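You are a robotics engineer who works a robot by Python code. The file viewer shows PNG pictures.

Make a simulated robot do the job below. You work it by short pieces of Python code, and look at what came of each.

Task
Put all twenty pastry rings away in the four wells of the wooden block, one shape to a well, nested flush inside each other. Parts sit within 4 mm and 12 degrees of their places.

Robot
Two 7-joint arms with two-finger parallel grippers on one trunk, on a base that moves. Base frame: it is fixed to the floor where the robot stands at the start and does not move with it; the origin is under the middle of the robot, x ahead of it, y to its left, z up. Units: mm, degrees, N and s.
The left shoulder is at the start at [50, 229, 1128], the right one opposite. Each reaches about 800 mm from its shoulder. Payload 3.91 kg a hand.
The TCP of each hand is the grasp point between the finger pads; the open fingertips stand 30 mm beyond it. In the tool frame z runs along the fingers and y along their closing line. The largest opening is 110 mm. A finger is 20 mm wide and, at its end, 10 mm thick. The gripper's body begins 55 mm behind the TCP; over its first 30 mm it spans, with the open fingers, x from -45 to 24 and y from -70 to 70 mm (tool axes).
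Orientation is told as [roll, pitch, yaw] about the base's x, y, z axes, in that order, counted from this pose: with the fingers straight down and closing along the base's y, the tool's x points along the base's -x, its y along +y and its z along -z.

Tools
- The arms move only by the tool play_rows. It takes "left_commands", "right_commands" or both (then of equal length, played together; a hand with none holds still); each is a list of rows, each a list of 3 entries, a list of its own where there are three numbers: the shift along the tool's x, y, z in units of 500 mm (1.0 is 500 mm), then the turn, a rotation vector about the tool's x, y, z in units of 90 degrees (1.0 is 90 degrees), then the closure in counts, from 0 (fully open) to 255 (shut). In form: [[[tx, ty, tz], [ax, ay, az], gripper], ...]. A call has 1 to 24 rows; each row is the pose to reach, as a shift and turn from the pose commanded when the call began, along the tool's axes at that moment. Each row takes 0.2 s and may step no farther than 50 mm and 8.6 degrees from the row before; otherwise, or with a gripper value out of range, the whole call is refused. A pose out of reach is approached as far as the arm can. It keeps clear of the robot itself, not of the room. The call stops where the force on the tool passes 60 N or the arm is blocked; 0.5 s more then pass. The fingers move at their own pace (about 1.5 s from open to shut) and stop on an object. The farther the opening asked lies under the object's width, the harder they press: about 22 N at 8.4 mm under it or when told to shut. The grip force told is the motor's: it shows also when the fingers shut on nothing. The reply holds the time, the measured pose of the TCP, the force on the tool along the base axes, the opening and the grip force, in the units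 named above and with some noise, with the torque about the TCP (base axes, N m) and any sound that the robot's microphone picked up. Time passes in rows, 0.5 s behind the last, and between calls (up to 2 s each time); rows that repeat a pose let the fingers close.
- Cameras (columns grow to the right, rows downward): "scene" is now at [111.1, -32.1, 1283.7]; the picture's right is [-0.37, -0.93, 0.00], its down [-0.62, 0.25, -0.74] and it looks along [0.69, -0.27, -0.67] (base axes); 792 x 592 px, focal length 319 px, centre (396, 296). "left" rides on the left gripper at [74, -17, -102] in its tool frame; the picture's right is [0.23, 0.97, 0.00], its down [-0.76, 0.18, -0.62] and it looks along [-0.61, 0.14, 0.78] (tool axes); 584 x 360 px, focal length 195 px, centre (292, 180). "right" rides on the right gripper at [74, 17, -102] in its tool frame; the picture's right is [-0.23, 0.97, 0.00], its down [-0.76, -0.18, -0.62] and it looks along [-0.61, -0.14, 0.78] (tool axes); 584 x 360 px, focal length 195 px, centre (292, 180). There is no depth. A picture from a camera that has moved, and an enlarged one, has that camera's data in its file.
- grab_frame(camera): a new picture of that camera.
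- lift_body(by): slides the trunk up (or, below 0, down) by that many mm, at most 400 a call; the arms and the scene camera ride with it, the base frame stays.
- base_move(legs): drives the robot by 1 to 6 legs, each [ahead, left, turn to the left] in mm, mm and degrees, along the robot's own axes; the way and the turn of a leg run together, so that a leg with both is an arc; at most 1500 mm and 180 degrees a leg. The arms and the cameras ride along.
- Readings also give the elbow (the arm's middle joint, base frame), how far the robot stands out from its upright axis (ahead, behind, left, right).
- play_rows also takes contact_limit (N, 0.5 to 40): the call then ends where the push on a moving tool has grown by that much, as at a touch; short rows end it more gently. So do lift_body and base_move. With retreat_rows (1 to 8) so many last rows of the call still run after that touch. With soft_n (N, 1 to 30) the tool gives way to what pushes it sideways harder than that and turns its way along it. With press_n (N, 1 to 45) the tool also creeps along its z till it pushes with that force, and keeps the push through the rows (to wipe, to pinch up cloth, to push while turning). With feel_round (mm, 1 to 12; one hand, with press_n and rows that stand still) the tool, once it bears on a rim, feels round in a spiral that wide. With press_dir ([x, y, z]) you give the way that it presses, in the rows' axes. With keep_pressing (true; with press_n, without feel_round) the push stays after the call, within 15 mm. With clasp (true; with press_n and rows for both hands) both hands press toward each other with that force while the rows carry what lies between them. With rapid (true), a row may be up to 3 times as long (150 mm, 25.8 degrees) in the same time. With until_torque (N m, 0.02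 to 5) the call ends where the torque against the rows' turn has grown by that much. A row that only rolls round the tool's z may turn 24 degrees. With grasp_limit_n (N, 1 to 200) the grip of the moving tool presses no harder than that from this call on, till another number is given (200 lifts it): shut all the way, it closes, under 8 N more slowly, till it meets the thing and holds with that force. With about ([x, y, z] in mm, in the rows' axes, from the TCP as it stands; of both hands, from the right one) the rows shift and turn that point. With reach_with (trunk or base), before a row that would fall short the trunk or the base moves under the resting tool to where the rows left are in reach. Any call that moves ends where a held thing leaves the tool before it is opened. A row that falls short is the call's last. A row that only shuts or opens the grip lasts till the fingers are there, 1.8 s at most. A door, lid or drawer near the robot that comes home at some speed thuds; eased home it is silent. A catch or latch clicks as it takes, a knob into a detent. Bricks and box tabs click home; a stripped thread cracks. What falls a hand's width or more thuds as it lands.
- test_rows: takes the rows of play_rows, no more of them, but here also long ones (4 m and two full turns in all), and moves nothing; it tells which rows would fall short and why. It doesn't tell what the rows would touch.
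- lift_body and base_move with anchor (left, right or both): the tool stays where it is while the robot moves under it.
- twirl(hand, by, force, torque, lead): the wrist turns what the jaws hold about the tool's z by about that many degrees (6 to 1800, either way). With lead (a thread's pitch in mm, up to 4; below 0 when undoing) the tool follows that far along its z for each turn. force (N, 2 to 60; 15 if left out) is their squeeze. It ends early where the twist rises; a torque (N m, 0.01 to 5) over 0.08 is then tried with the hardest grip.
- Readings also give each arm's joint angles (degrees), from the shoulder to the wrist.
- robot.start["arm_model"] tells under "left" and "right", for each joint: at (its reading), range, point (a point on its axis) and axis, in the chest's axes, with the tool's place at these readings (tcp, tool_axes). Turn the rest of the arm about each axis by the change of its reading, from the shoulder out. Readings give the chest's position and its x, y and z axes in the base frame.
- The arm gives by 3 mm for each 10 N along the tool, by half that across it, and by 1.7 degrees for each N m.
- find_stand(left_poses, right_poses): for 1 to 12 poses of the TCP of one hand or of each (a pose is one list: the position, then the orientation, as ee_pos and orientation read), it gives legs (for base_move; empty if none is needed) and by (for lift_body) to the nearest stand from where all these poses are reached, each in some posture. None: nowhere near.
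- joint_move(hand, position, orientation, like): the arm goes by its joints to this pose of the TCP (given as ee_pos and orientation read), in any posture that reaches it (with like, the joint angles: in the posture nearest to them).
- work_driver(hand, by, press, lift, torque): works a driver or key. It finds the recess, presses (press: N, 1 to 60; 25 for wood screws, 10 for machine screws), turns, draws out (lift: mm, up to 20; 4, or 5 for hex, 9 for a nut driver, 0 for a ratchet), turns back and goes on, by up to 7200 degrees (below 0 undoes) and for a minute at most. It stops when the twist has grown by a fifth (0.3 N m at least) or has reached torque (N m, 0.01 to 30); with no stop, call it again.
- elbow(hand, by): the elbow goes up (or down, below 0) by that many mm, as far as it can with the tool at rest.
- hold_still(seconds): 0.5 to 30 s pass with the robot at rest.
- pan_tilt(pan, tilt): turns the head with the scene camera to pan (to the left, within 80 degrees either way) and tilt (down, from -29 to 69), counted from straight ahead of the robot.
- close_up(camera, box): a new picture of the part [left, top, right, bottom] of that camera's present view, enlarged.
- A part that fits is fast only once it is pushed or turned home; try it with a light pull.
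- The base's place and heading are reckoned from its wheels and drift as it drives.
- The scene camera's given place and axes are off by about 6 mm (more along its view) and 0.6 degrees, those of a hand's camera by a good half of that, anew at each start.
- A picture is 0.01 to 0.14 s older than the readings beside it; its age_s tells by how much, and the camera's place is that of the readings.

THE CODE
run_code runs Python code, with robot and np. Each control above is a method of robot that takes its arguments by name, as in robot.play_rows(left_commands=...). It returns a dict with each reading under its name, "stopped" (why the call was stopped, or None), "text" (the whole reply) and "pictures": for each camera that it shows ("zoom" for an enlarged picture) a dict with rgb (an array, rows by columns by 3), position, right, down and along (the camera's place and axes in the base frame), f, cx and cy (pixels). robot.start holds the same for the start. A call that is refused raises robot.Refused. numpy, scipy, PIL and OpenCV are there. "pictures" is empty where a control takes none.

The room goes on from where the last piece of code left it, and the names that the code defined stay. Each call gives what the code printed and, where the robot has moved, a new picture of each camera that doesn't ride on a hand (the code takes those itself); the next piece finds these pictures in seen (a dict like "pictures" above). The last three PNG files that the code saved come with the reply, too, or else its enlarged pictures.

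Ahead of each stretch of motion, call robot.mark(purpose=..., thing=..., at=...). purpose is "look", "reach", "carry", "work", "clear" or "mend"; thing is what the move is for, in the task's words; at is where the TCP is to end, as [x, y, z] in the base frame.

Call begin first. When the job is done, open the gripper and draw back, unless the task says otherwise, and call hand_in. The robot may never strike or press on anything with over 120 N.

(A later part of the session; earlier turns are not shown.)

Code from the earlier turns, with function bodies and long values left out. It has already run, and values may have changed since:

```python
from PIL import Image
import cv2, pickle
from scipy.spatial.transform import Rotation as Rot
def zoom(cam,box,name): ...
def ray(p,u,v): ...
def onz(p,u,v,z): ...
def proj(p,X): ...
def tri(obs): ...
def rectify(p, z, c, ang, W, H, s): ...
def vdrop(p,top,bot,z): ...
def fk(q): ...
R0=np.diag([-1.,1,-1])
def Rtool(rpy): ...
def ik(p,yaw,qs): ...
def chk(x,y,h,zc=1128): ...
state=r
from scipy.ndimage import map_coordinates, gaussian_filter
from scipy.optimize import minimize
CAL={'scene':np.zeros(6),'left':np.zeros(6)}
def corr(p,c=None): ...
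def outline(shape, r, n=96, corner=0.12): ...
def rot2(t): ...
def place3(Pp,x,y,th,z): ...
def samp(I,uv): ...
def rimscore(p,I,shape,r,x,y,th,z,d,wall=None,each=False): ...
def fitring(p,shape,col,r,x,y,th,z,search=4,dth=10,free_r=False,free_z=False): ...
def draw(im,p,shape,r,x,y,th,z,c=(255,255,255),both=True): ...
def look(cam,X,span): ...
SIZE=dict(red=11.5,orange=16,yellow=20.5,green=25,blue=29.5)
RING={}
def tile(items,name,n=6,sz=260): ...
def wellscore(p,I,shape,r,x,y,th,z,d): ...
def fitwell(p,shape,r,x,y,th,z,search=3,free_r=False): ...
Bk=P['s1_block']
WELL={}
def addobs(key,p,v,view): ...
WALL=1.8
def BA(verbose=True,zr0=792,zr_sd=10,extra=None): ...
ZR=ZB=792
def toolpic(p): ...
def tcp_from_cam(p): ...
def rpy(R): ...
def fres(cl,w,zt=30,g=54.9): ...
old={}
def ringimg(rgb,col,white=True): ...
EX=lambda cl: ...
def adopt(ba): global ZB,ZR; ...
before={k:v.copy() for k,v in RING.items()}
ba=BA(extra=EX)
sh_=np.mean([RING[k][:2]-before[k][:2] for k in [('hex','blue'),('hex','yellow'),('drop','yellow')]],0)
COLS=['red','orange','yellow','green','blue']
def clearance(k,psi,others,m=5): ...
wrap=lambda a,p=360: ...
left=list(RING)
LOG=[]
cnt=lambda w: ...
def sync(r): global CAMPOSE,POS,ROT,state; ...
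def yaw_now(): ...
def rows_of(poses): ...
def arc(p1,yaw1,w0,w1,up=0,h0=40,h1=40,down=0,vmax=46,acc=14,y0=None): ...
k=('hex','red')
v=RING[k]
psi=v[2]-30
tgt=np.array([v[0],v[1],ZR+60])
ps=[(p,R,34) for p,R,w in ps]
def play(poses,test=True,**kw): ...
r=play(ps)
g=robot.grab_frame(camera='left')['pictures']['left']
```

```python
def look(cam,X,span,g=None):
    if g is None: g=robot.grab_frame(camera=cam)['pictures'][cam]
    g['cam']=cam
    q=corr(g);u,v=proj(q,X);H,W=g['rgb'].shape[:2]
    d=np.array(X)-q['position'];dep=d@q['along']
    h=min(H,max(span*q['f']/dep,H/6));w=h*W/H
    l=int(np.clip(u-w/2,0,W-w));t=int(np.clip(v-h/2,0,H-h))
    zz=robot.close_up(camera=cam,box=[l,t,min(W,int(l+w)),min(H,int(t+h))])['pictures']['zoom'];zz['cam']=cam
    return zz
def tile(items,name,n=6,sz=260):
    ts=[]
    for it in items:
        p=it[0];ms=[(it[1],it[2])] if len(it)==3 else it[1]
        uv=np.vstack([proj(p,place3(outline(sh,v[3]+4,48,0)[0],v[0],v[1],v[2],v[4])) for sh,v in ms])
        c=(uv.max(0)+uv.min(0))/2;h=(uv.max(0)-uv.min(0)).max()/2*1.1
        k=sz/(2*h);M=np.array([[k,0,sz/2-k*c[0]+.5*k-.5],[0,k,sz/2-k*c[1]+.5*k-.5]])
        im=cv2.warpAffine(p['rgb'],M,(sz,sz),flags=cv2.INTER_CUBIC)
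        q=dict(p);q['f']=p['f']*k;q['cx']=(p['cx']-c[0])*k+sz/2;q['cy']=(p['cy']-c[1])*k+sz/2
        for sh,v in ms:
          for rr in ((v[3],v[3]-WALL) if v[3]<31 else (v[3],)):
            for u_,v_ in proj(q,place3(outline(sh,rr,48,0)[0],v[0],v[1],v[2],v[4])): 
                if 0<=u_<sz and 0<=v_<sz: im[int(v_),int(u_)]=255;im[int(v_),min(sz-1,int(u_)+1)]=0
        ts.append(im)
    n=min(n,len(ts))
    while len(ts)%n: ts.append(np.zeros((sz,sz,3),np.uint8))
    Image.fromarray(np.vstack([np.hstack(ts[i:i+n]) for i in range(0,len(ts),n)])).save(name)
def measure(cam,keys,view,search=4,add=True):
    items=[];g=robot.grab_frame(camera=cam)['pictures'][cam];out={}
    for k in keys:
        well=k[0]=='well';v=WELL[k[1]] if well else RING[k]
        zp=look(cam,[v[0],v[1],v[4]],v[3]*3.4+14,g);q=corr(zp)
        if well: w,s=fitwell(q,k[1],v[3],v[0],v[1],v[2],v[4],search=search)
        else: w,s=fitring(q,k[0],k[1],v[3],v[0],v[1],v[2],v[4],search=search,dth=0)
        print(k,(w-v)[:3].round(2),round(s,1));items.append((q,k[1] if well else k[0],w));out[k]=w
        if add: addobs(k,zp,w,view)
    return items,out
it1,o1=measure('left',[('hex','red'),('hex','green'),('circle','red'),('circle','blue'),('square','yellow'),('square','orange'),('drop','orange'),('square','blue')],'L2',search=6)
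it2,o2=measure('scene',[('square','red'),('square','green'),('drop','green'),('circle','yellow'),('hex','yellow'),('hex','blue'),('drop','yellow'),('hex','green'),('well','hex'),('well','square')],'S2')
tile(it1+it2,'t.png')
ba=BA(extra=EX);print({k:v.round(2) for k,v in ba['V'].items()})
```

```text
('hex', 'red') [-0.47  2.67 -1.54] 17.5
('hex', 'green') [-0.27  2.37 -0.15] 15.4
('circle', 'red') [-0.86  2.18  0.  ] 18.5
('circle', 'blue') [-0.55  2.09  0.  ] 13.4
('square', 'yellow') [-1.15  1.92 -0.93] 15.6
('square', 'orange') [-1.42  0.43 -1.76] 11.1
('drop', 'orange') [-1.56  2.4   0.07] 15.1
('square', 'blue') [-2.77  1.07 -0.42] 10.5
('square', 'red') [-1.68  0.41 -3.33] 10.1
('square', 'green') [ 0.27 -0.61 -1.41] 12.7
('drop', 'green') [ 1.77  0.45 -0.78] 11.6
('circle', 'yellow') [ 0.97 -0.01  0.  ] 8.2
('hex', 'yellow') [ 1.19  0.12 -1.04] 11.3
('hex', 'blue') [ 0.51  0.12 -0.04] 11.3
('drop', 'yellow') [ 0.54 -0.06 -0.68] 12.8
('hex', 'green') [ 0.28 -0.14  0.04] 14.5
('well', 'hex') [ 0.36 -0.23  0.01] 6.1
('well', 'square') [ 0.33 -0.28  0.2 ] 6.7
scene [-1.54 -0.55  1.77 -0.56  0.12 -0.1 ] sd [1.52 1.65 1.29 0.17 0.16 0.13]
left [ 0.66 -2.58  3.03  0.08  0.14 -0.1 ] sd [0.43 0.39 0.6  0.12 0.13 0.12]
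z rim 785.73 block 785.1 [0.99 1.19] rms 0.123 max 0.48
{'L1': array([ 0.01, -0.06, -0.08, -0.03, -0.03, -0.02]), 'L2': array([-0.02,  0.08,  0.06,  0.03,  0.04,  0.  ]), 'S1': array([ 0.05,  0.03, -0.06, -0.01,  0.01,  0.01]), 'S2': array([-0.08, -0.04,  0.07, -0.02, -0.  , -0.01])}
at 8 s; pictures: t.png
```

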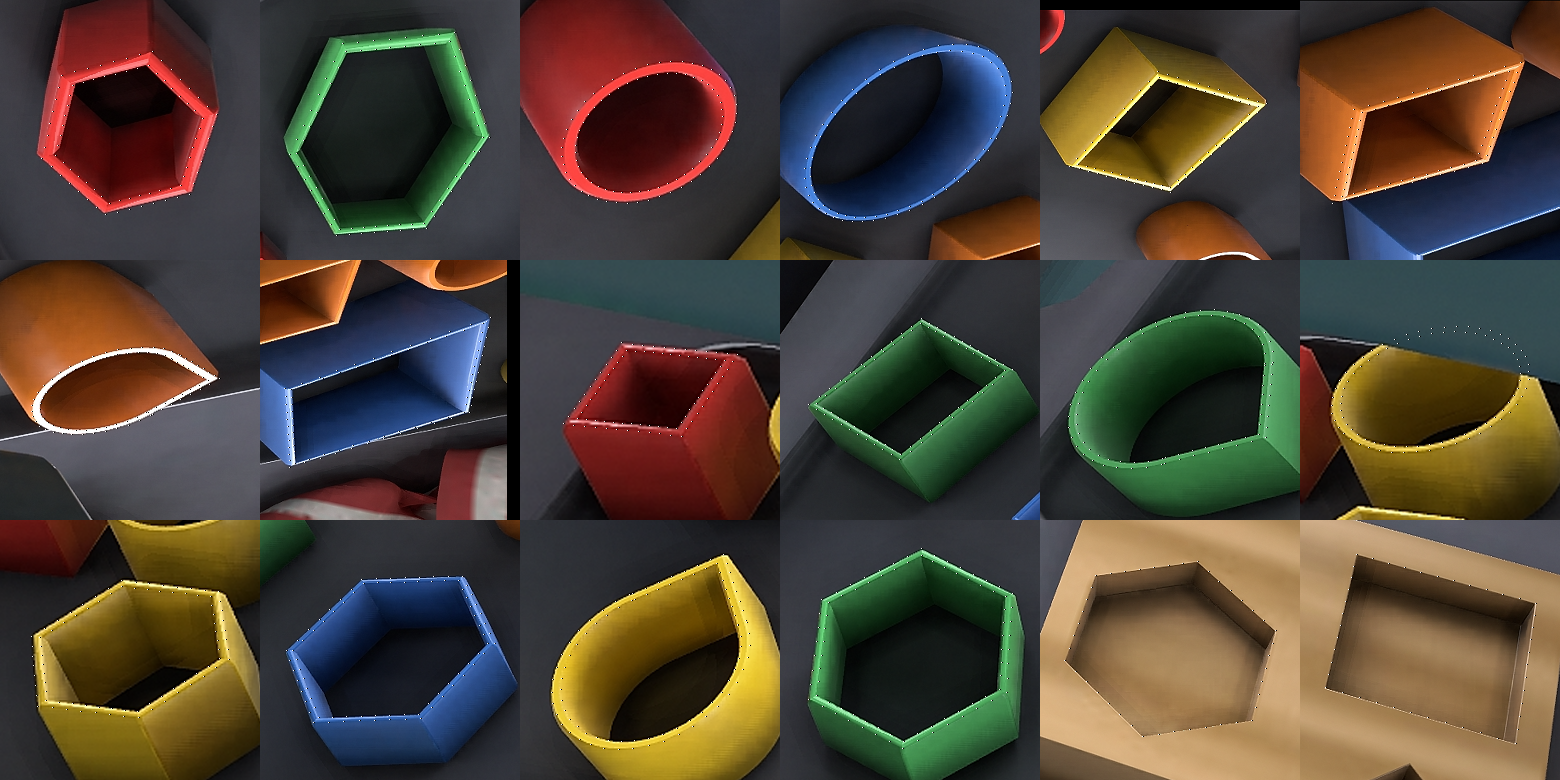

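```python
adopt(ba)
for k,w in list(o1.items())+list(o2.items()):
    if k in RING and k[0]!='circle': RING[k][2]=(RING[k][2]+w[2])/2 if k not in[('square','red'),('square','green'),('drop','green')] else w[2]
def sync(r):
    global state,POS,ROT,CAMPOSE
    state=r
    g=robot.grab_frame(camera='left')['pictures']['left'];a,Ra=tcp_from_cam(g);CAMPOSE=(a,Ra)
    POS=a;ROT=Rot.from_matrix([Ra,Rtool(r['left_orientation'])]).mean([2,1]).as_matrix()
    return g
sync(state)
for k in [('hex','red'),('hex','green'),('circle','red'),('circle','blue')]:
    v=RING[k];zp=look('left',[v[0],v[1],ZR],v[3]*3.4+14);q=corr(zp)
    o=[]
    for WALL in (1.6,1.8,2.0,2.2):
        w,s=fitring(q,k[0],k[1],v[3],v[0],v[1],v[2],ZR,search=0,free_r=True);o.append((WALL,w[3].round(2),round(s,1)))
    print(k,(w-v).round(2),o)
WALL=1.9
for sh,v in WELL.items():
    w,s=fitwell(corr(Bk),sh,v[3],v[0],v[1],v[2],ZB,search=0,free_r=True);print(sh,w.round(2));WELL[sh][3]=w[3]
def line(p1,yaw1,w,n,hold=0):
    out=[];R1=Rtool([0,0,yaw1]);rv=Rot.from_matrix(R1@ROT.T).as_rotvec();p1=np.array(p1,float)
    for i in range(1,n+1):
        t=i/n;s=t*t*(3-2*t);f=min(1,s*2)
        out.append((np.r_[POS[:2]+f*(p1[:2]-POS[:2]),POS[2]+s*(p1[2]-POS[2])],Rot.from_rotvec(rv*f).as_matrix()@ROT,w))
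    return out+[out[-1]]*hold
k=('hex','red');v=RING[k];psi=v[2]-30;GD=9
tgt=np.array([v[0],v[1],ZR+30-GD]);print(tgt,psi)
ps=line(tgt,psi,34,4,hold=1);ps.append((ps[-1][0],ps[-1][1],2*v[3]-6))
r=play(ps)
zp=look('left',POS+ROT@[0,0,30],70);Image.fromarray(zp['rgb']).save('l.png')
```

```text
('hex', 'red') [-0.34  0.06 -0.85  0.23  0.  ] [(1.6, np.float64(11.29), np.float64(17.6)), (1.8, np.float64(11.39), np.float64(17.6)), (2.0, np.float64(11.5), np.float64(17.1)), (2.2, np.float64(11.58), np.float64(16.1))]
('hex', 'green') [-0.23 -0.16 -0.2   0.31  0.  ] [(1.6, np.float64(24.85), np.float64(15.5)), (1.8, np.float64(24.99), np.float64(15.6)), (2.0, np.float64(25.06), np.float64(15.5)), (2.2, np.float64(25.16), np.float64(15.1))]
('circle', 'red') [-0.33 -0.29  0.    0.29  0.  ] [(1.6, np.float64(11.34), np.float64(18.8)), (1.8, np.float64(11.44), np.float64(18.5)), (2.0, np.float64(11.53), np.float64(17.5)), (2.2, np.float64(11.64), np.float64(16.2))]
('circle', 'blue') [-0.03 -0.06  0.    0.41  0.  ] [(1.6, np.float64(29.42), np.float64(14.5)), (1.8, np.float64(29.52), np.float64(14.9)), (2.0, np.float64(29.64), np.float64(14.7)), (2.2, np.float64(29.76), np.float64(14.1))]
circle [ 625.45 -536.03    0.     32.9   785.1 ]
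square [ 583.28 -613.54  -28.75   32.77  785.1 ]
hex [ 537.68 -487.76  -58.7    32.61  785.1 ]
drop [ 494.99 -564.97  -28.98   32.79  785.1 ]
[ 537.91374794 -339.88430254  806.73255756] -54.52833047528366
t 9.4 stop None | ee-aim [-0.6 -0.4  1. ] [ 0.3 -0.2  0. ] cam-aim [-0.4 -0.7  0.7] [ 0.29 -0.15  0.03] F [0.6, -0.2, 0.5] open 23.5 17.6
at 9 s; pictures: scene, l.png
```

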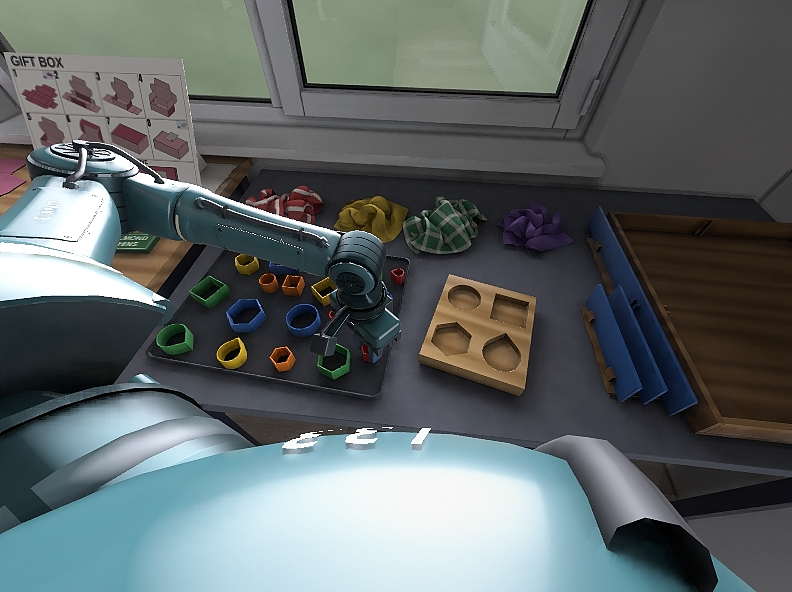

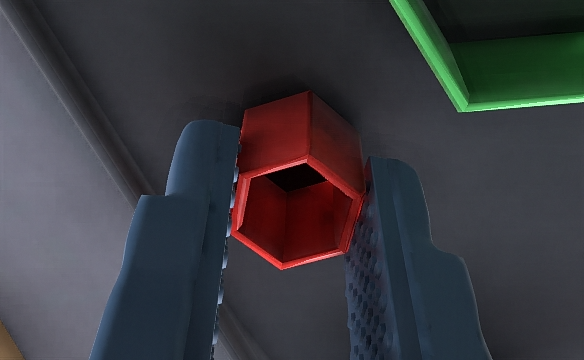

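```python
WALL=1.8
for k in RING: RING[k][3]=SIZE[k[1]]
PER=dict(hex=60,square=90,drop=360,circle=1e-9)
def toolflat(p):
    # picture expressed in a frame that rides with the tool: origin TCP, as the base frame at orientation 0,0,0
    q=corr(toolpic(p));q=dict(q)
    for n in('position','right','down','along'): q[n]=R0@q[n]
    return q
def inhand(k,guess,search=2,free_z=False,dth=5):
    zp=look('left',POS+ROT@R0@[guess[0],guess[1],guess[4]-5],SIZE[k[1]]*3+18);q=toolflat(zp)
    w,s=fitring(q,k[0],k[1],SIZE[k[1]],guess[0],guess[1],guess[2],guess[4],search=search,dth=dth,free_z=free_z)
    return w,s,q
k=('hex','red')
H0=np.array([0,0,RING[k][2]-yaw_now(),11.5,ZR-POS[2]])
H,s,q=inhand(k,H0);print(H.round(2),s)
print(inhand(k,H0,free_z=True)[0].round(2))
# ring height from this picture
qq=corr(zp);print(vdrop(qq,(308,156),(309,92),ZR))
print('well depth',vdrop(corr(Bk),(478,107),(475,127),ZB),vdrop(corr(Bk),(524,287),(517,304),ZB),vdrop(corr(Bk),(632,148),(623,167),ZB))
def play(poses,test=True,**kw):
    global POS,ROT
    rows=rows_of(poses)
    if test:
        t=robot.test_rows(left_commands=rows)['text']
        if 'every row is in reach' not in t: raise RuntimeError(t)
    r=robot.play_rows(left_commands=rows,**kw);sync(r)
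    tg,Rg,_=poses[-1]
    LOG.append((tg,Rg,{k:r[k] for k in r if k!='pictures'},CAMPOSE))
    print('t',r['time_s'],'stop',r['stopped'],'| ee-aim',(np.array(r['left_ee_pos'])-tg).round(1),'cam-aim',(CAMPOSE[0]-tg).round(1),wrap(rpy(CAMPOSE[1])-rpy(Rg)).round(2),'F',r['left_wrist_force'],'open',r['left_opening'],r['left_finger_force'],[ (n,r[n]) for n in r if 'sound' in n or 'heard' in n])
    if not r['stopped'] and np.linalg.norm(POS-tg)<4:
        POS=tg+0.4*(POS-tg);ROT=Rot.from_matrix([Rg,ROT]).mean([.6,.4]).as_matrix()
    return r
POS=tgt+0.4*(POS-tgt);ROT=Rot.from_matrix([Rtool([0,0,psi]),ROT]).mean([.6,.4]).as_matrix()
RH=25.5;ZF=ZB-13
def place_pose(k,H,near,zbot):
    W=WELL[k[0]]
    yaw=near if k[0]=='circle' else near+wrap(W[2]-H[2]-near,PER[k[0]])
    xy=W[:2]-rot2(yaw)@H[:2]
    return np.array([xy[0],xy[1],zbot+RH-H[4]]),yaw
for sh in WELL: WELL[sh][2]={'hex':-58.8}.get(sh,-28.8)
p1,y1=place_pose(k,H,-30,ZF+RH+7);print(p1,y1)
robot.mark(purpose='carry',thing='red hexagon pastry ring to the hexagonal well',at=[float(p1[0]),float(p1[1]),float(ZF+RH-H[4])])
wg=2*SIZE[k[1]]-6
r=play(arc(p1,y1,wg,wg,up=30,h0=40,h1=25))
H2,s,q=inhand(k,H);print(H2.round(2),s)
it,o=measure('left',[('well','hex'),('well','drop'),('well','circle')],'L3',search=3)
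g=robot.grab_frame(camera='left')['pictures']['left'];Image.fromarray(g['rgb']).resize((1168,720),Image.BICUBIC).save('l.png')
tile(it+[(q,k[0],H2)],'t.png',sz=380)
```

```text
[  1.62   0.58  31.54  11.5  -21.75] 14.814105987548828
[  1.32   0.51  31.64  11.5  -21.29]
(np.float64(26.7), np.float64(0.6))
well depth (np.float64(12.8), np.float64(1.8)) (np.float64(12.1), np.float64(0.5)) (np.float64(13.0), np.float64(0.4))
[ 535.79606983 -487.53978277  851.84598489] -30.335000308161156
t 11.5 stop None | ee-aim [-1.5  1.6  0.4] cam-aim [-1.6 -0.1  1.7] [ 0.09  0.1  -0.23] F [-0.2, -0.2, 0.4] open 23.5 17.6 []
[  1.66   0.5   31.7   11.5  -21.75] 13.542144775390625
('well', 'hex') [ 1.01 -1.1   0.03] 3.0
('well', 'drop') [ 0.86 -1.91 -0.14] 6.4
('well', 'circle') [ 2.03 -1.27  0.  ] 2.9
at 11 s; pictures: scene, l.png, t.png
```

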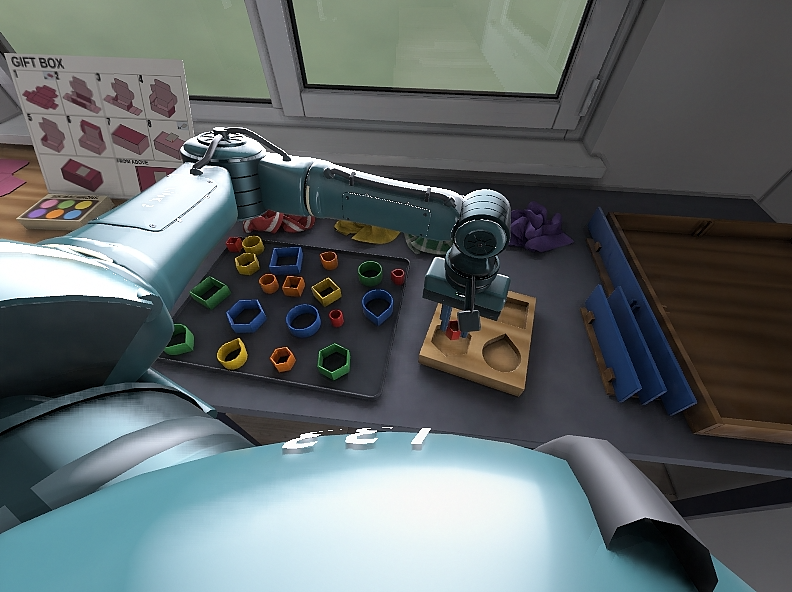

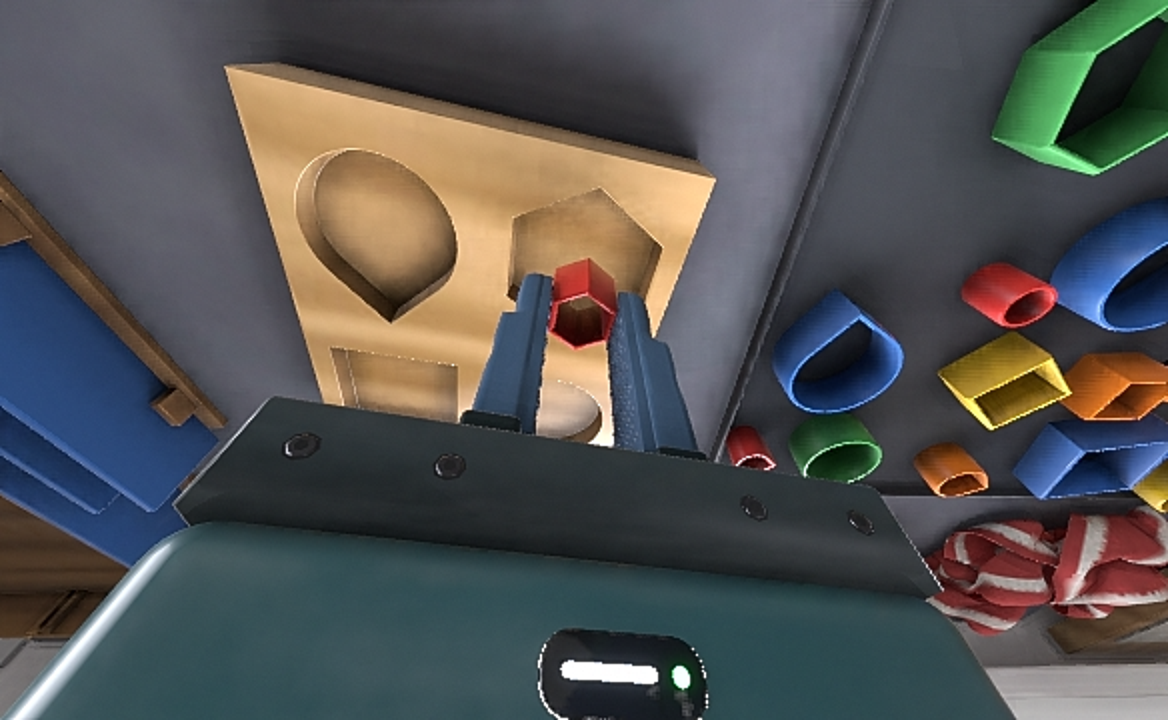

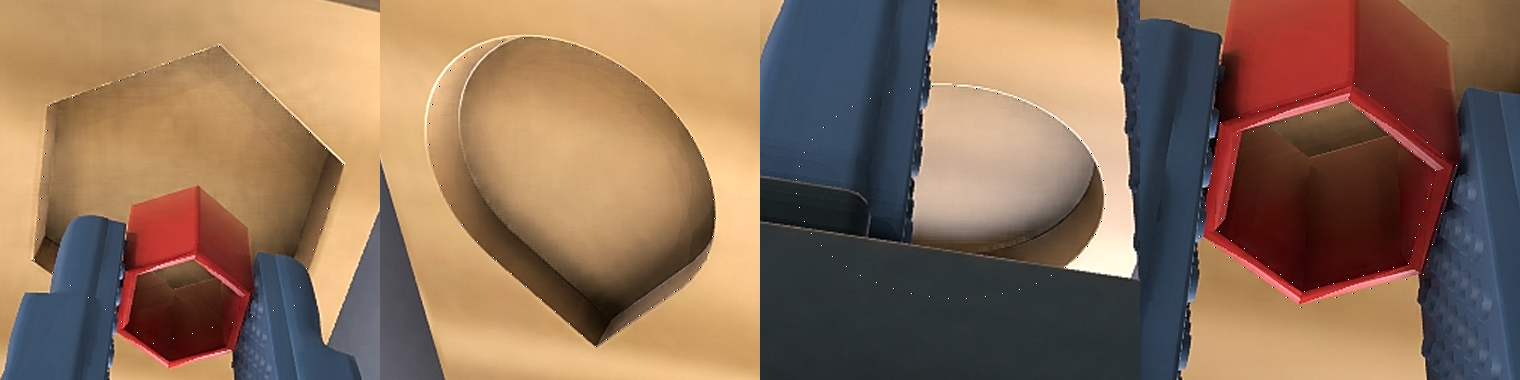

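```python
g=robot.grab_frame(camera='left');print(g['text'],tcp_from_cam(g['pictures']['left'])[0].round(2),CAMPOSE[0].round(2),g['pictures']['left']['age_s'])
def woodmask(rgb):
    f=cv2.blur(rgb.astype(np.float32),(3,3));R,G,Bc=f[...,0],f[...,1],f[...,2];V=R+4
    m=((R-Bc)/V>0.08)&((R-Bc)/V<0.72)&((R-G)/V>0.02)&((R-G)/V<0.36)&((G-Bc)/V<0.4)&((G-Bc)/V>0.02)
    return m.astype(np.float32)
def fitblock(cam='left',shapes=None,free_z=True,show=None,search=3):
    g=robot.grab_frame(camera=cam)['pictures'][cam];g['cam']=cam;qg=corr(g);Hh,Ww=g['rgb'].shape[:2];data=[]
    for sh in (shapes or WELL):
        v=WELL[sh];X=place3(outline(sh,v[3],144)[0],v[0],v[1],v[2],ZB);uv=proj(qg,X)
        ok=(uv[:,0]>2)&(uv[:,0]<Ww-2)&(uv[:,1]>2)&(uv[:,1]<Hh-2)&((X-qg['position'])@qg['along']>20)
        if ok.sum()<20 or (samp(woodmask(g['rgb']),uv[ok])>.5).sum()<15: continue
        zp=look(cam,[v[0],v[1],ZB],118,g);q=corr(zp);sc=q['f']/np.linalg.norm(v[[0,1,4]]-q['position'])
        Pp,N=outline(sh,v[3],144);X=place3(Pp,v[0],v[1],v[2],ZB);N3=np.c_[N@rot2(v[2]).T,np.zeros(len(N))]
        data.append([sh,q,sc,X,N3,zp['rgb'].astype(np.float32).mean(-1),cv2.erode(woodmask(zp['rgb']),np.ones((5,5)),borderValue=0)])
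    c=np.r_[POS[:2],ZB] if cam=='left' else np.mean([WELL[s][[0,1,4]] for s in WELL],0)
    def mv(X,w): return np.c_[(X[:,:2]-c[:2])@rot2(w[3]).T+c[:2]+w[:2],X[:,2]+w[2]]
    def score(w,Is,d,each=False):
        tot=[]
        for (sh,q,sc,X,N3,_,M),I in zip(data,Is):
            dd=max(d,1.2/sc);ua,ub,uc=proj(q,mv(X+dd*N3,w)),proj(q,mv(X-dd*N3,w)),proj(q,mv(X,w))
            a,b,cc=samp(I,ua),samp(I,ub),samp(I,uc);gg=(a-b)+2*np.maximum(0,cc-np.maximum(a,b))
            tot.append((np.sign(gg)*(np.sqrt(np.abs(gg)+4)-2)*samp(M,ua)*samp(M,ub)).mean())
        return tot if each else sum(tot)
    w=np.zeros(4);Is=[gaussian_filter(d[5],0.5*d[2]) for d in data]
    w=np.array(max((score(np.array([dx,dy,dz,0]),Is,.9),dx,dy,dz,0) for dx in range(-search,search+1) for dy in range(-search,search+1) for dz in((-2,0,2) if free_z else(0,)))[1:],float)
    idx=[0,1,3]+([2] if free_z else [])
    for sg,d in((0.4,0.7),(0.18,0.45)):
        Is=[gaussian_filter(x[5],max(.5,sg*x[2])) for x in data]
        def f(x):
            u=w.copy();u[idx]=x;return -score(u,Is,d)+0.01*u[2]**2+0.3*u[3]**2
        o=minimize(f,w[idx],method='Nelder-Mead',options=dict(initial_simplex=np.vstack([w[idx],w[idx]+np.diag(np.array([.5,.5,1,.3])[idx]*sg/.4)]),xatol=.01,fatol=1e-4));w[idx]=o.x
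    items=[]
    for x in data:
        v=WELL[x[0]].copy();v[[0,1,4]]=mv(np.array([[v[0],v[1],ZB]]),w)[0];v[2]+=w[3];items.append((x[1],x[0],v))
    return w,{x[0]:round(s,1) for x,s in zip(data,score(w,Is,.45,True))},items
w,s,it=fitblock();print(w.round(2),s);tile(it,'t.png',sz=380)
print(fitblock(free_z=False)[:2])
print('scene',fitblock('scene',free_z=False)[:2])
print(inhand(k,H,free_z=True)[0].round(2))
```

```text
taken [ 534.19 -487.61  853.5 ] [ 534.19 -487.61  853.5 ] 0.116
[ 0.36 -0.78  1.87 -0.06] {'circle': np.float32(2.7), 'square': np.float32(3.8), 'hex': np.float32(3.5), 'drop': np.float32(6.9)}
(array([ 0.96111512, -1.91191765,  0.        ,  0.03143407]), {'circle': np.float32(1.0), 'square': np.float32(3.6), 'hex': np.float32(1.5), 'drop': np.float32(5.6)})
scene (array([ 0.01785701, -0.02150284,  0.        , -0.13304339]), {'square': np.float32(3.7), 'hex': np.float32(3.5), 'drop': np.float32(6.7)})
[  2.44   0.67  31.5   11.5  -22.91]
at 11 s; pictures: t.png
```

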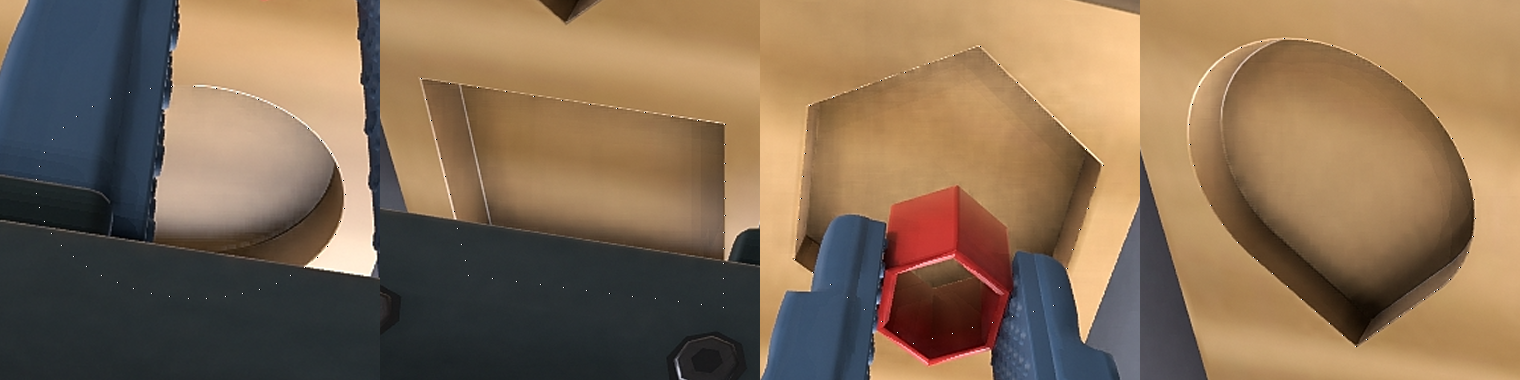

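```python
RH=26.;WD=12.8
def correction(k,H,w):
    a,Ra=CAMPOSE;W=WELL[k[0]]
    ring=a+Ra@R0@np.array([H[0],H[1],H[4]])
    well=np.r_[W[:2]+w[:2],ZB+w[2]]
    dy=0 if k[0]=='circle' else wrap(W[2]+w[3]-(rpy(Ra)[2]+H[2]),PER[k[0]])
    return np.r_[well[:2]-ring[:2],well[2]-WD+RH-ring[2]],dy
def descent(d,dy,wg,extra=1.0,slow=(2.5,1.5,1.0,0.7)):
    # d: shift that seats the ring; the sideways part is done in the first row
    y1=yaw_now()+dy;R1=Rtool([0,0,y1]);tot=-d[2]+extra;rest=tot-sum(slow)
    n=int(np.ceil((rest-2)/4.8));zs=[2]+list(2+(rest-2)*np.arange(1,n+1)/n);zs+=list(rest+np.cumsum(slow))
    return [(POS+[d[0],d[1],-z_],R1,wg) for z_ in zs]
H=np.array([1.5,0.5,31.6,11.5,-21.5])
d,dy=correction(k,H,w);print(d.round(2),dy)
ps=descent(d,dy,wg,extra=2.0,slow=(2.5,1.5,1,1,1));print(len(ps),ps[-1][0])
r=play(ps,contact_limit=3);print(r['text'])
def relcheck(k,H,name='t.png'):
    w,s,it=fitblock();H2,s2,q=inhand(k,H,search=1,dth=0)
    d,dy=correction(k,H2,w);print('block',w.round(2),'H',H2.round(2),'left to go',d.round(2),round(dy,2))
    tile([i for i in it if i[1]==k[0]]+[(q,k[0],H2)],name,sz=380)
    return d,dy,H2
relcheck(k,H)
```

```text
[  2.12  -0.75 -31.83] 0.10873522823278847
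12 [ 537.27232677 -488.31683933  818.68027301]
t 14.2 stop stopped in row 11 (left hand): the force on the tool changed by as much as was asked; the commanded pose now lies on the row's line, as far along as the tool got | ee-aim [-0.5  0.2  3.1] cam-aim [-0.9  0.5  2.3] [ 0.11  0.14 -0.27] F [0.2, 0.7, -0.1] open 23.5 17.7 []
time_s: 14.2
left_ee_pos: [536.8, -488.1, 821.8]
left_orientation: [0.1, 0.1, -30.5]
left_wrist_force: [0.2, 0.7, -0.1]
left_wrist_torque: [-0.04, 0.04, 0.01]
left_opening: 23.5
left_finger_force: 17.7
left_joint angles: [75.0, 31.1, -93.4, 104.0, 74.7, -82.6, 79.7]
left_elbow: [618.8, -203.5, 1057.6]
right_ee_pos: [142.8, -858.6, 1085.3]
right_orientation: [0.1, 0.0, -35.8]
right_wrist_force: [0.3, -0.1, 0.4]
right_wrist_torque: [-0.01, 0.05, -0.02]
right_opening: 110.3
right_finger_force: 0.0
right_joint angles: [51.5, 92.0, -23.7, 113.9, -76.7, 114.7, -154.4]
right_elbow: [-120.3, -788.7, 1143.4]
left joints allow a turn about the tool's z of: [250.0, -110.0]
trunk travel left (down, up): [-349.0, 154.0]
robot x, y, heading: [148.6, -323.1, -35.6]
stands out: [461.0, 295.0, 429.0, 598.0]
chest position: [146.5, -320.8, 1130.5]
chest axes: [[0.8101, -0.5863, 0.0], [0.5863, 0.8101, 0.0], [0.0, 0.0, 1.0]]
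head pan, tilt: [27.9, 50.1]
stopped in row 11 (left hand): the force on the tool changed by as much as was asked; the commanded pose now lies on the row's line, as far along as the tool got
block [-0.24  0.92  0.97  0.07] H [  1.49   0.42  31.75  11.5  -21.5 ] left to go [-0.56  1.26 -0.18] 0.1
at 14 s; pictures: scene, t.png
```

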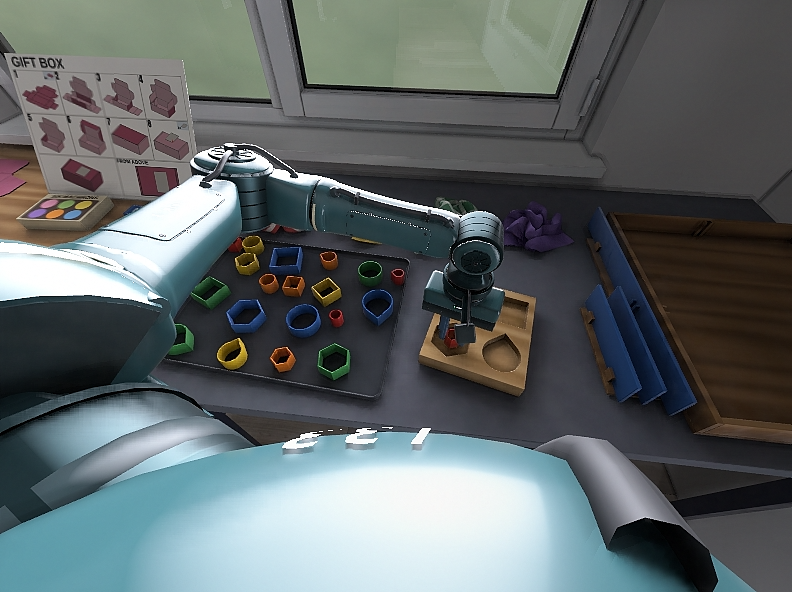

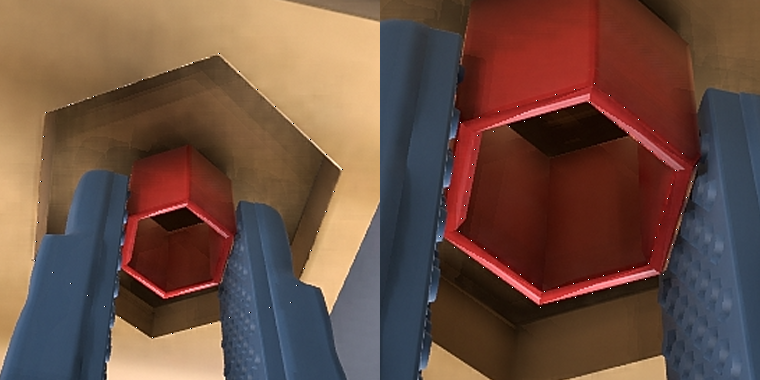

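```python
def release(k,d=(0,0,0),dy=0,rise=32):
    wg=2*SIZE[k[1]]-6;wo=2*SIZE[k[1]]+8;R1=Rtool([0,0,yaw_now()+dy]) if dy else ROT.copy();p=POS+np.array(d,float);ps=[]
    if np.linalg.norm(d)>0 or dy: ps+=[(p,R1,wg)]*2
    ps+=[(p,R1,wo)]+[(p+[0,0,rise*f],R1,wo) for f in(.2,.7,1)]
    robot.mark(purpose='clear',thing='%s %s pastry ring'%(k[1],k[0]),at=[float(x) for x in ps[-1][0]])
    return play(ps)
PLACED={}
def verify(k,name='t.png',cams=('left','scene')):
    items=[]
    for cam in cams:
        w,s,it=fitblock(cam,free_z=(cam=='left'));W=WELL[k[0]].copy();W[:2]+=w[:2];zt=ZB+w[2]-WD+RH
        zp=look(cam,[W[0],W[1],zt-5],95);q=corr(zp);ms=[(k[0],np.array([W[0],W[1],W[2],W[3],ZB+w[2]]))];txt=''
        for c in COLS[:COLS.index(k[1])+1]:
            v,s2=fitring(q,k[0],c,SIZE[c],W[0],W[1],W[2],zt,search=2,dth=0);ms.append((k[0],v))
            e=np.r_[v[:2]-W[:2],v[2]-W[2]-w[3]];txt+=' %s %s(%.0f)'%(c,e.round(1),s2)
            if cam=='left' and c==k[1]: PLACED[k]=e
        print(cam,w.round(1),txt);items.append((q,ms))
    tile(items,name,sz=480)
release(k,(-0.56,1.26,0));verify(k)
```

```text
t 15.9 stop None | ee-aim [ 2.  -0.1  2.5] cam-aim [-0.1 -0.1  2. ] [ 0.01 -0.16 -0.03] F [-0.1, 0.4, 0.0] open 30.3 0.1 []
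left [-0.4 -0.1  1.9  0.1]  red [ 0.1  1.1 -0.6](16)
scene [-0.1  0.2  0.   0.1]  red [-0.1  0.9 -0.7](15)
at 16 s; pictures: scene, t.png
```

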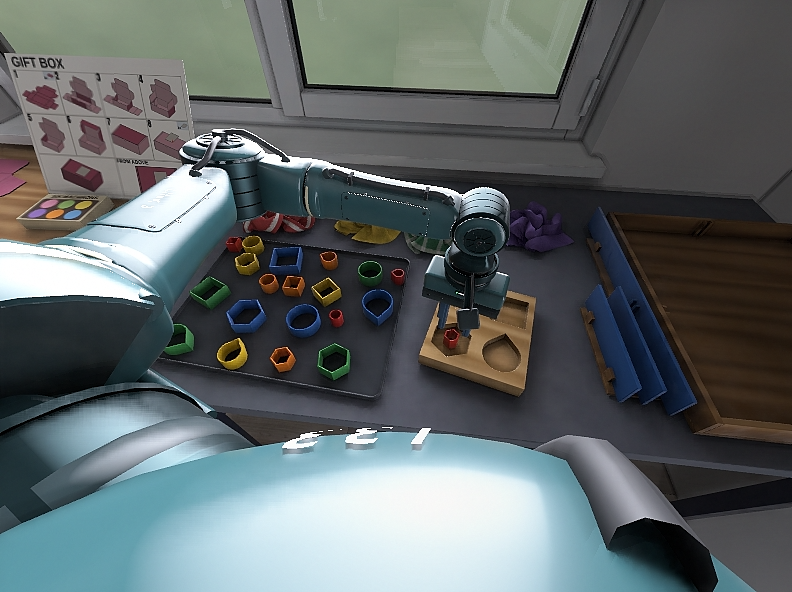

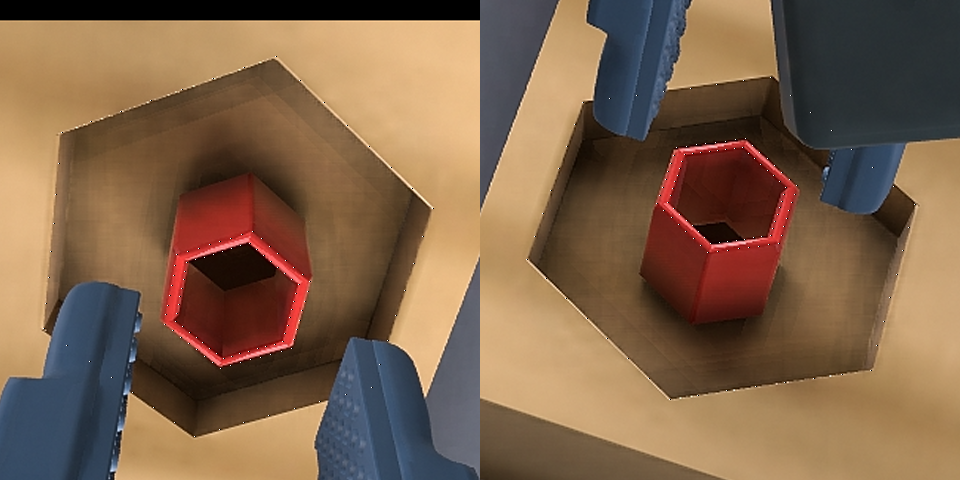

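```python
def pick(k,psi,margin=5.5):
    global H
    v=RING[k];wo=2*v[3]+2*margin;wg=2*v[3]-6
    tgt=np.array([v[0],v[1],ZR+21])
    ps=arc(tgt,psi,wo,wo,up=0,h0=25,h1=45,down=24)
    ps=[(p,R,wo) for p,R,w in ps];ps.append((ps[-1][0],ps[-1][1],wo));ps.append((ps[-1][0],ps[-1][1],wg))
    robot.mark(purpose='reach',thing='%s %s pastry ring'%(k[1],k[0]),at=[float(x) for x in tgt])
    r=play(ps)
    assert not r['stopped'] and abs(r['left_opening']-2*v[3])<2.5,'grasp?'
    H,s,q=inhand(k,np.array([0,0,v[2]-psi,v[3],-21.3]),search=3,dth=10 if k[0]=='drop' else 5)
    Hz=inhand(k,H,search=0,free_z=True)[0]
    print('in hand',H.round(2),round(s,1),'free z',Hz.round(2))
    if abs(Hz[4]-H[4])<2.5: H=(H+Hz)/2
    return q
def carry(k,near):
    global H,wB
    p1,y1=place_pose(k,H,near,ZB-WD+RH+8);wg=2*SIZE[k[1]]-6
    robot.mark(purpose='carry',thing='%s %s pastry ring to the %s well'%(k[1],k[0],k[0]),at=[float(p1[0]),float(p1[1]),float(p1[2]-RH-8)])
    r=play(arc(p1,y1,wg,wg,up=30,h0=40,h1=25))
    assert not r['stopped']
    H2,s,q=inhand(k,H,search=1,dth=0);Hz=inhand(k,H2,search=0,free_z=True)[0]
    wB,sb,it=fitblock();print('in hand',H2.round(2),round(s,1),'free z',Hz.round(2),'block',wB.round(2),sb)
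    assert np.linalg.norm(H2[:2]-H[:2])<1.5,'slipped?'
    H=H2
    return [i for i in it if i[1]==k[0]]+[(q,k[0],H2)]
k=('hex','orange')
pick(k,RING[k][2]+30);it=carry(k,-28);tile(it,'t.png',sz=480)
print(correction(k,H,wB))
```

```text
t 19.0 stop None | ee-aim [-0.9  1.3 -1.6] cam-aim [-0.7 -0.3 -2.4] [-0.13 -0.23 -0.04] F [-0.3, 0.0, -0.4] open 32.6 17.7 []
in hand [  5.28   0.47 -30.65  16.   -21.3 ] 10.5 free z [  3.94   0.25 -30.49  16.   -19.31]
t 21.6 stop None | ee-aim [ 1.1 -1.7 -0.6] cam-aim [ 0.6 -0.6 -1.1] [-0.22  0.18 -0.03] F [-0.3, -0.1, 0.1] open 32.3 17.1 []
in hand [  4.8    0.54 -30.35  16.   -20.31] 12.5 free z [  4.68   0.53 -30.2   16.   -20.16] block [ 0.66 -0.28  0.88 -0.05] {'circle': np.float32(2.6), 'square': np.float32(3.5), 'hex': np.float32(3.4), 'drop': np.float32(6.9)}
(array([ -0.08346334,   0.3035163 , -31.99515253]), np.float64(-0.23872647728962448))
at 22 s; pictures: scene, t.png
```

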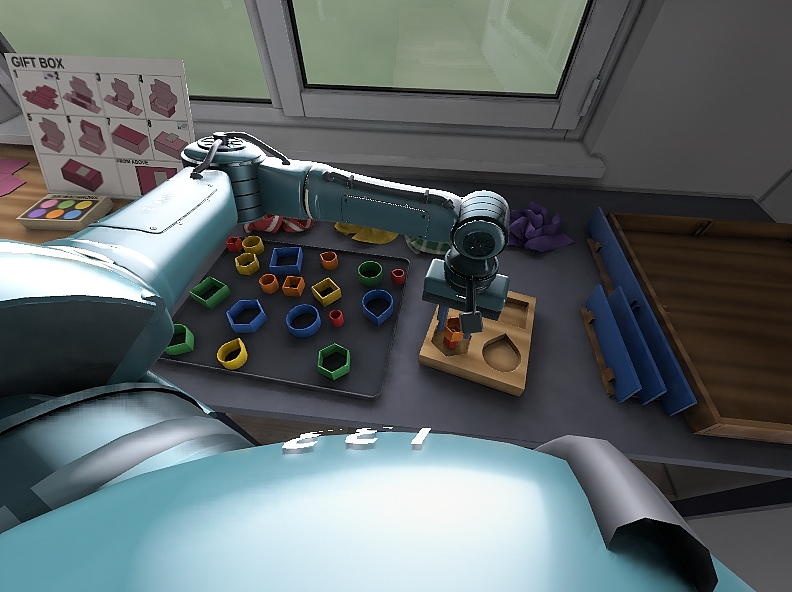

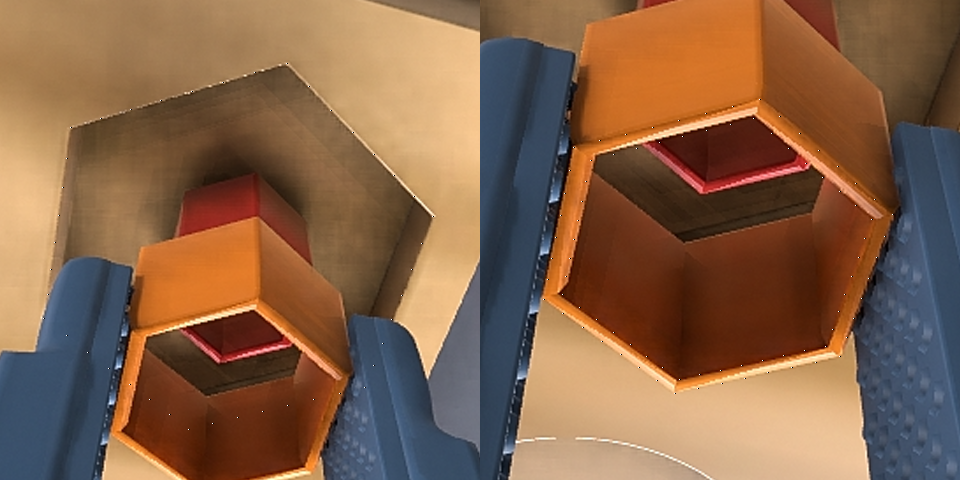

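```python
def wire(im,q,sh,v,c=(255,255,255),h=None):
    h=RH if h is None else h
    for rr,zz in((v[3],v[4]),(v[3]-WALL,v[4]),(v[3],v[4]-h),(v[3]-WALL,v[4]-h)):
        for u_,v_ in proj(q,place3(outline(sh,rr,144,0)[0],v[0],v[1],v[2],zz)):
            if 0<=u_<im.shape[1] and 0<=v_<im.shape[0]: im[int(v_),int(u_)]=c
zp=look('left',POS+ROT@R0@[H[0],H[1],H[4]-14],66);im=zp['rgb'].copy();wire(im,toolflat(zp),'hex',H)
W=WELL['hex'];vr=np.array([W[0]+wB[0]+PLACED[('hex','red')][0],W[1]+wB[1]+PLACED[('hex','red')][1],W[2],11.5,ZB+wB[2]-WD+RH]);wire(im,corr(zp),'hex',vr,(0,255,255))
Image.fromarray(im).resize((1168,720),Image.LANCZOS).save('l.png')
a,Ra=CAMPOSE;rc=a+Ra@R0@H[[0,1,4]]-wB[:3]
zp=look('scene',rc-[0,0,20],100);im=zp['rgb'].copy();wire(im,corr(zp),'hex',np.array([rc[0],rc[1],rpy(Ra)[2]+H[2],16,rc[2]]))
Image.fromarray(im).save('s.png')
for tg,Rg,r_,cp in LOG: print(tg.round(1),(np.array(r_['left_ee_pos'])-cp[0]).round(1),r_['chest position'])
```

```text
[ 537.6 -342.1  847.5] [ 2.9 -0.1 -0.3] [148.2, -319.9, 1128.8]
[ 537.9 -339.9  806.7] [-0.2  0.3  0.2] [148.2, -320.2, 1127.1]
[ 535.8 -487.5  851.8] [ 0.1  1.7 -1.3] [146.5, -320.8, 1130.5]
[ 537.3 -488.3  818.7] [ 0.5 -0.2  0.8] [146.5, -320.8, 1130.5]
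[ 535.8 -486.6  853. ] [2.1 0.  0.5] [146.5, -320.8, 1130.5]
[ 543.5 -191.1  806.7] [-0.2  1.6  0.7] [146.5, -320.8, 1130.5]
[ 533.3 -486.   852.6] [ 0.6 -1.1  0.5] [146.5, -320.8, 1130.5]
at 22 s; pictures: l.png, s.png
```

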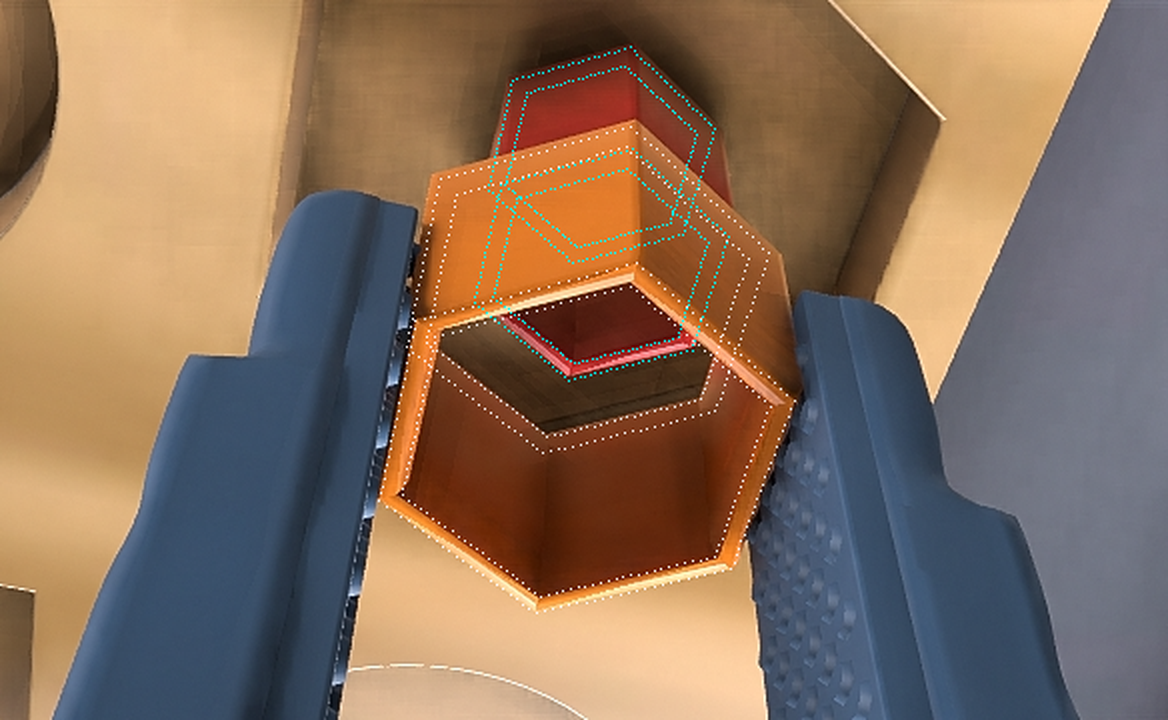

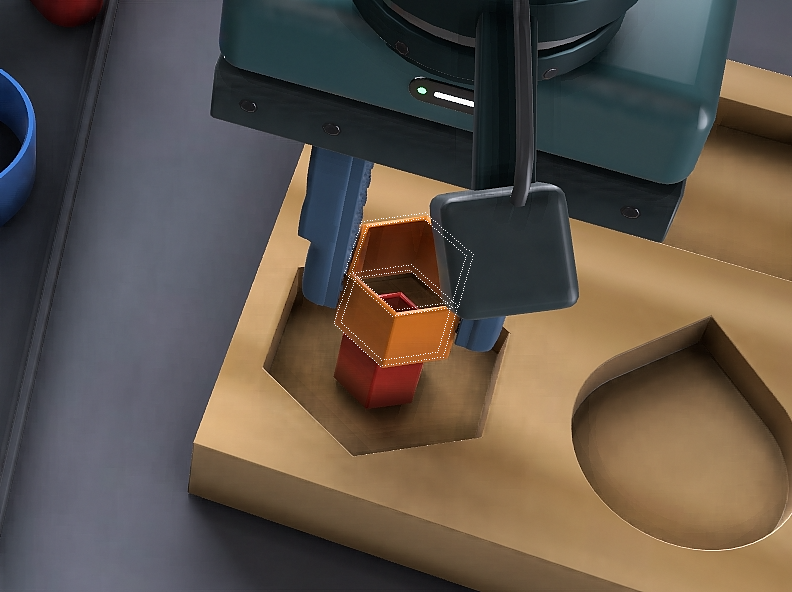

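```python
def setdown(k):
    wg=2*SIZE[k[1]]-6;d,dy=correction(k,H,wB);i=COLS.index(k[1])
    if i>0:
        e=PLACED[(k[0],COLS[i-1])];d[:2]+=0.5*e[:2]
        if k[0]!='circle': dy+=0.4*e[2]
    print('correction',d.round(2),round(dy,2));assert np.linalg.norm(d[:2])<5 and abs(dy)<6
    zseat=CAMPOSE[0][2]+d[2]
    r=play(descent(d,dy,wg,extra=1.5,slow=(2.5,1.5,1,1)),contact_limit=3)
    w,s,it=fitblock();H2,s2,q=inhand(k,H,search=1,dth=0);d2,dy2=correction(k,H2,w)
    print('seat: z off %.1f'%(CAMPOSE[0][2]-zseat),'block',w.round(2),'H',H2.round(2),'left to go',d2.round(2),round(dy2,2))
    assert abs(d2[2])<2.5 and CAMPOSE[0][2]-zseat<5,'not seated'
    return d2
setdown(k);release(k);verify(k)
```

```text
correction [-1.0e-02  8.7e-01 -3.2e+01] -0.47
t 24.2 stop None | ee-aim [1.6 1.3 0.5] cam-aim [-0.4 -0.9 -0. ] [-0.21 -0.02 -0.11] F [0.2, 0.7, 1.4] open 32.3 16.9 []
seat: z off -0.8 block [ 0.12 -2.02  0.79  0.  ] H [  4.78   0.51 -30.34  16.   -20.31] left to go [ 0.14 -1.7   0.73] 0.34
t 25.7 stop None | ee-aim [0.8 1.9 2.3] cam-aim [0.7 0.8 1.9] [-0.06 -0.   -0.07] F [0.3, 0.2, -0.2] open 40.2 0.1 []
left [ 0.8 -0.7  1.3 -0.1]  red [-0.2  1.2 -0.2](18) orange [-0.3  1.9 -0.3](14)
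scene [-0.1  0.2  0.   0. ]  red [-0.3  0.8 -0.6](16) orange [-0.6  1.7 -0.7](14)
at 26 s; pictures: scene, t.png
```

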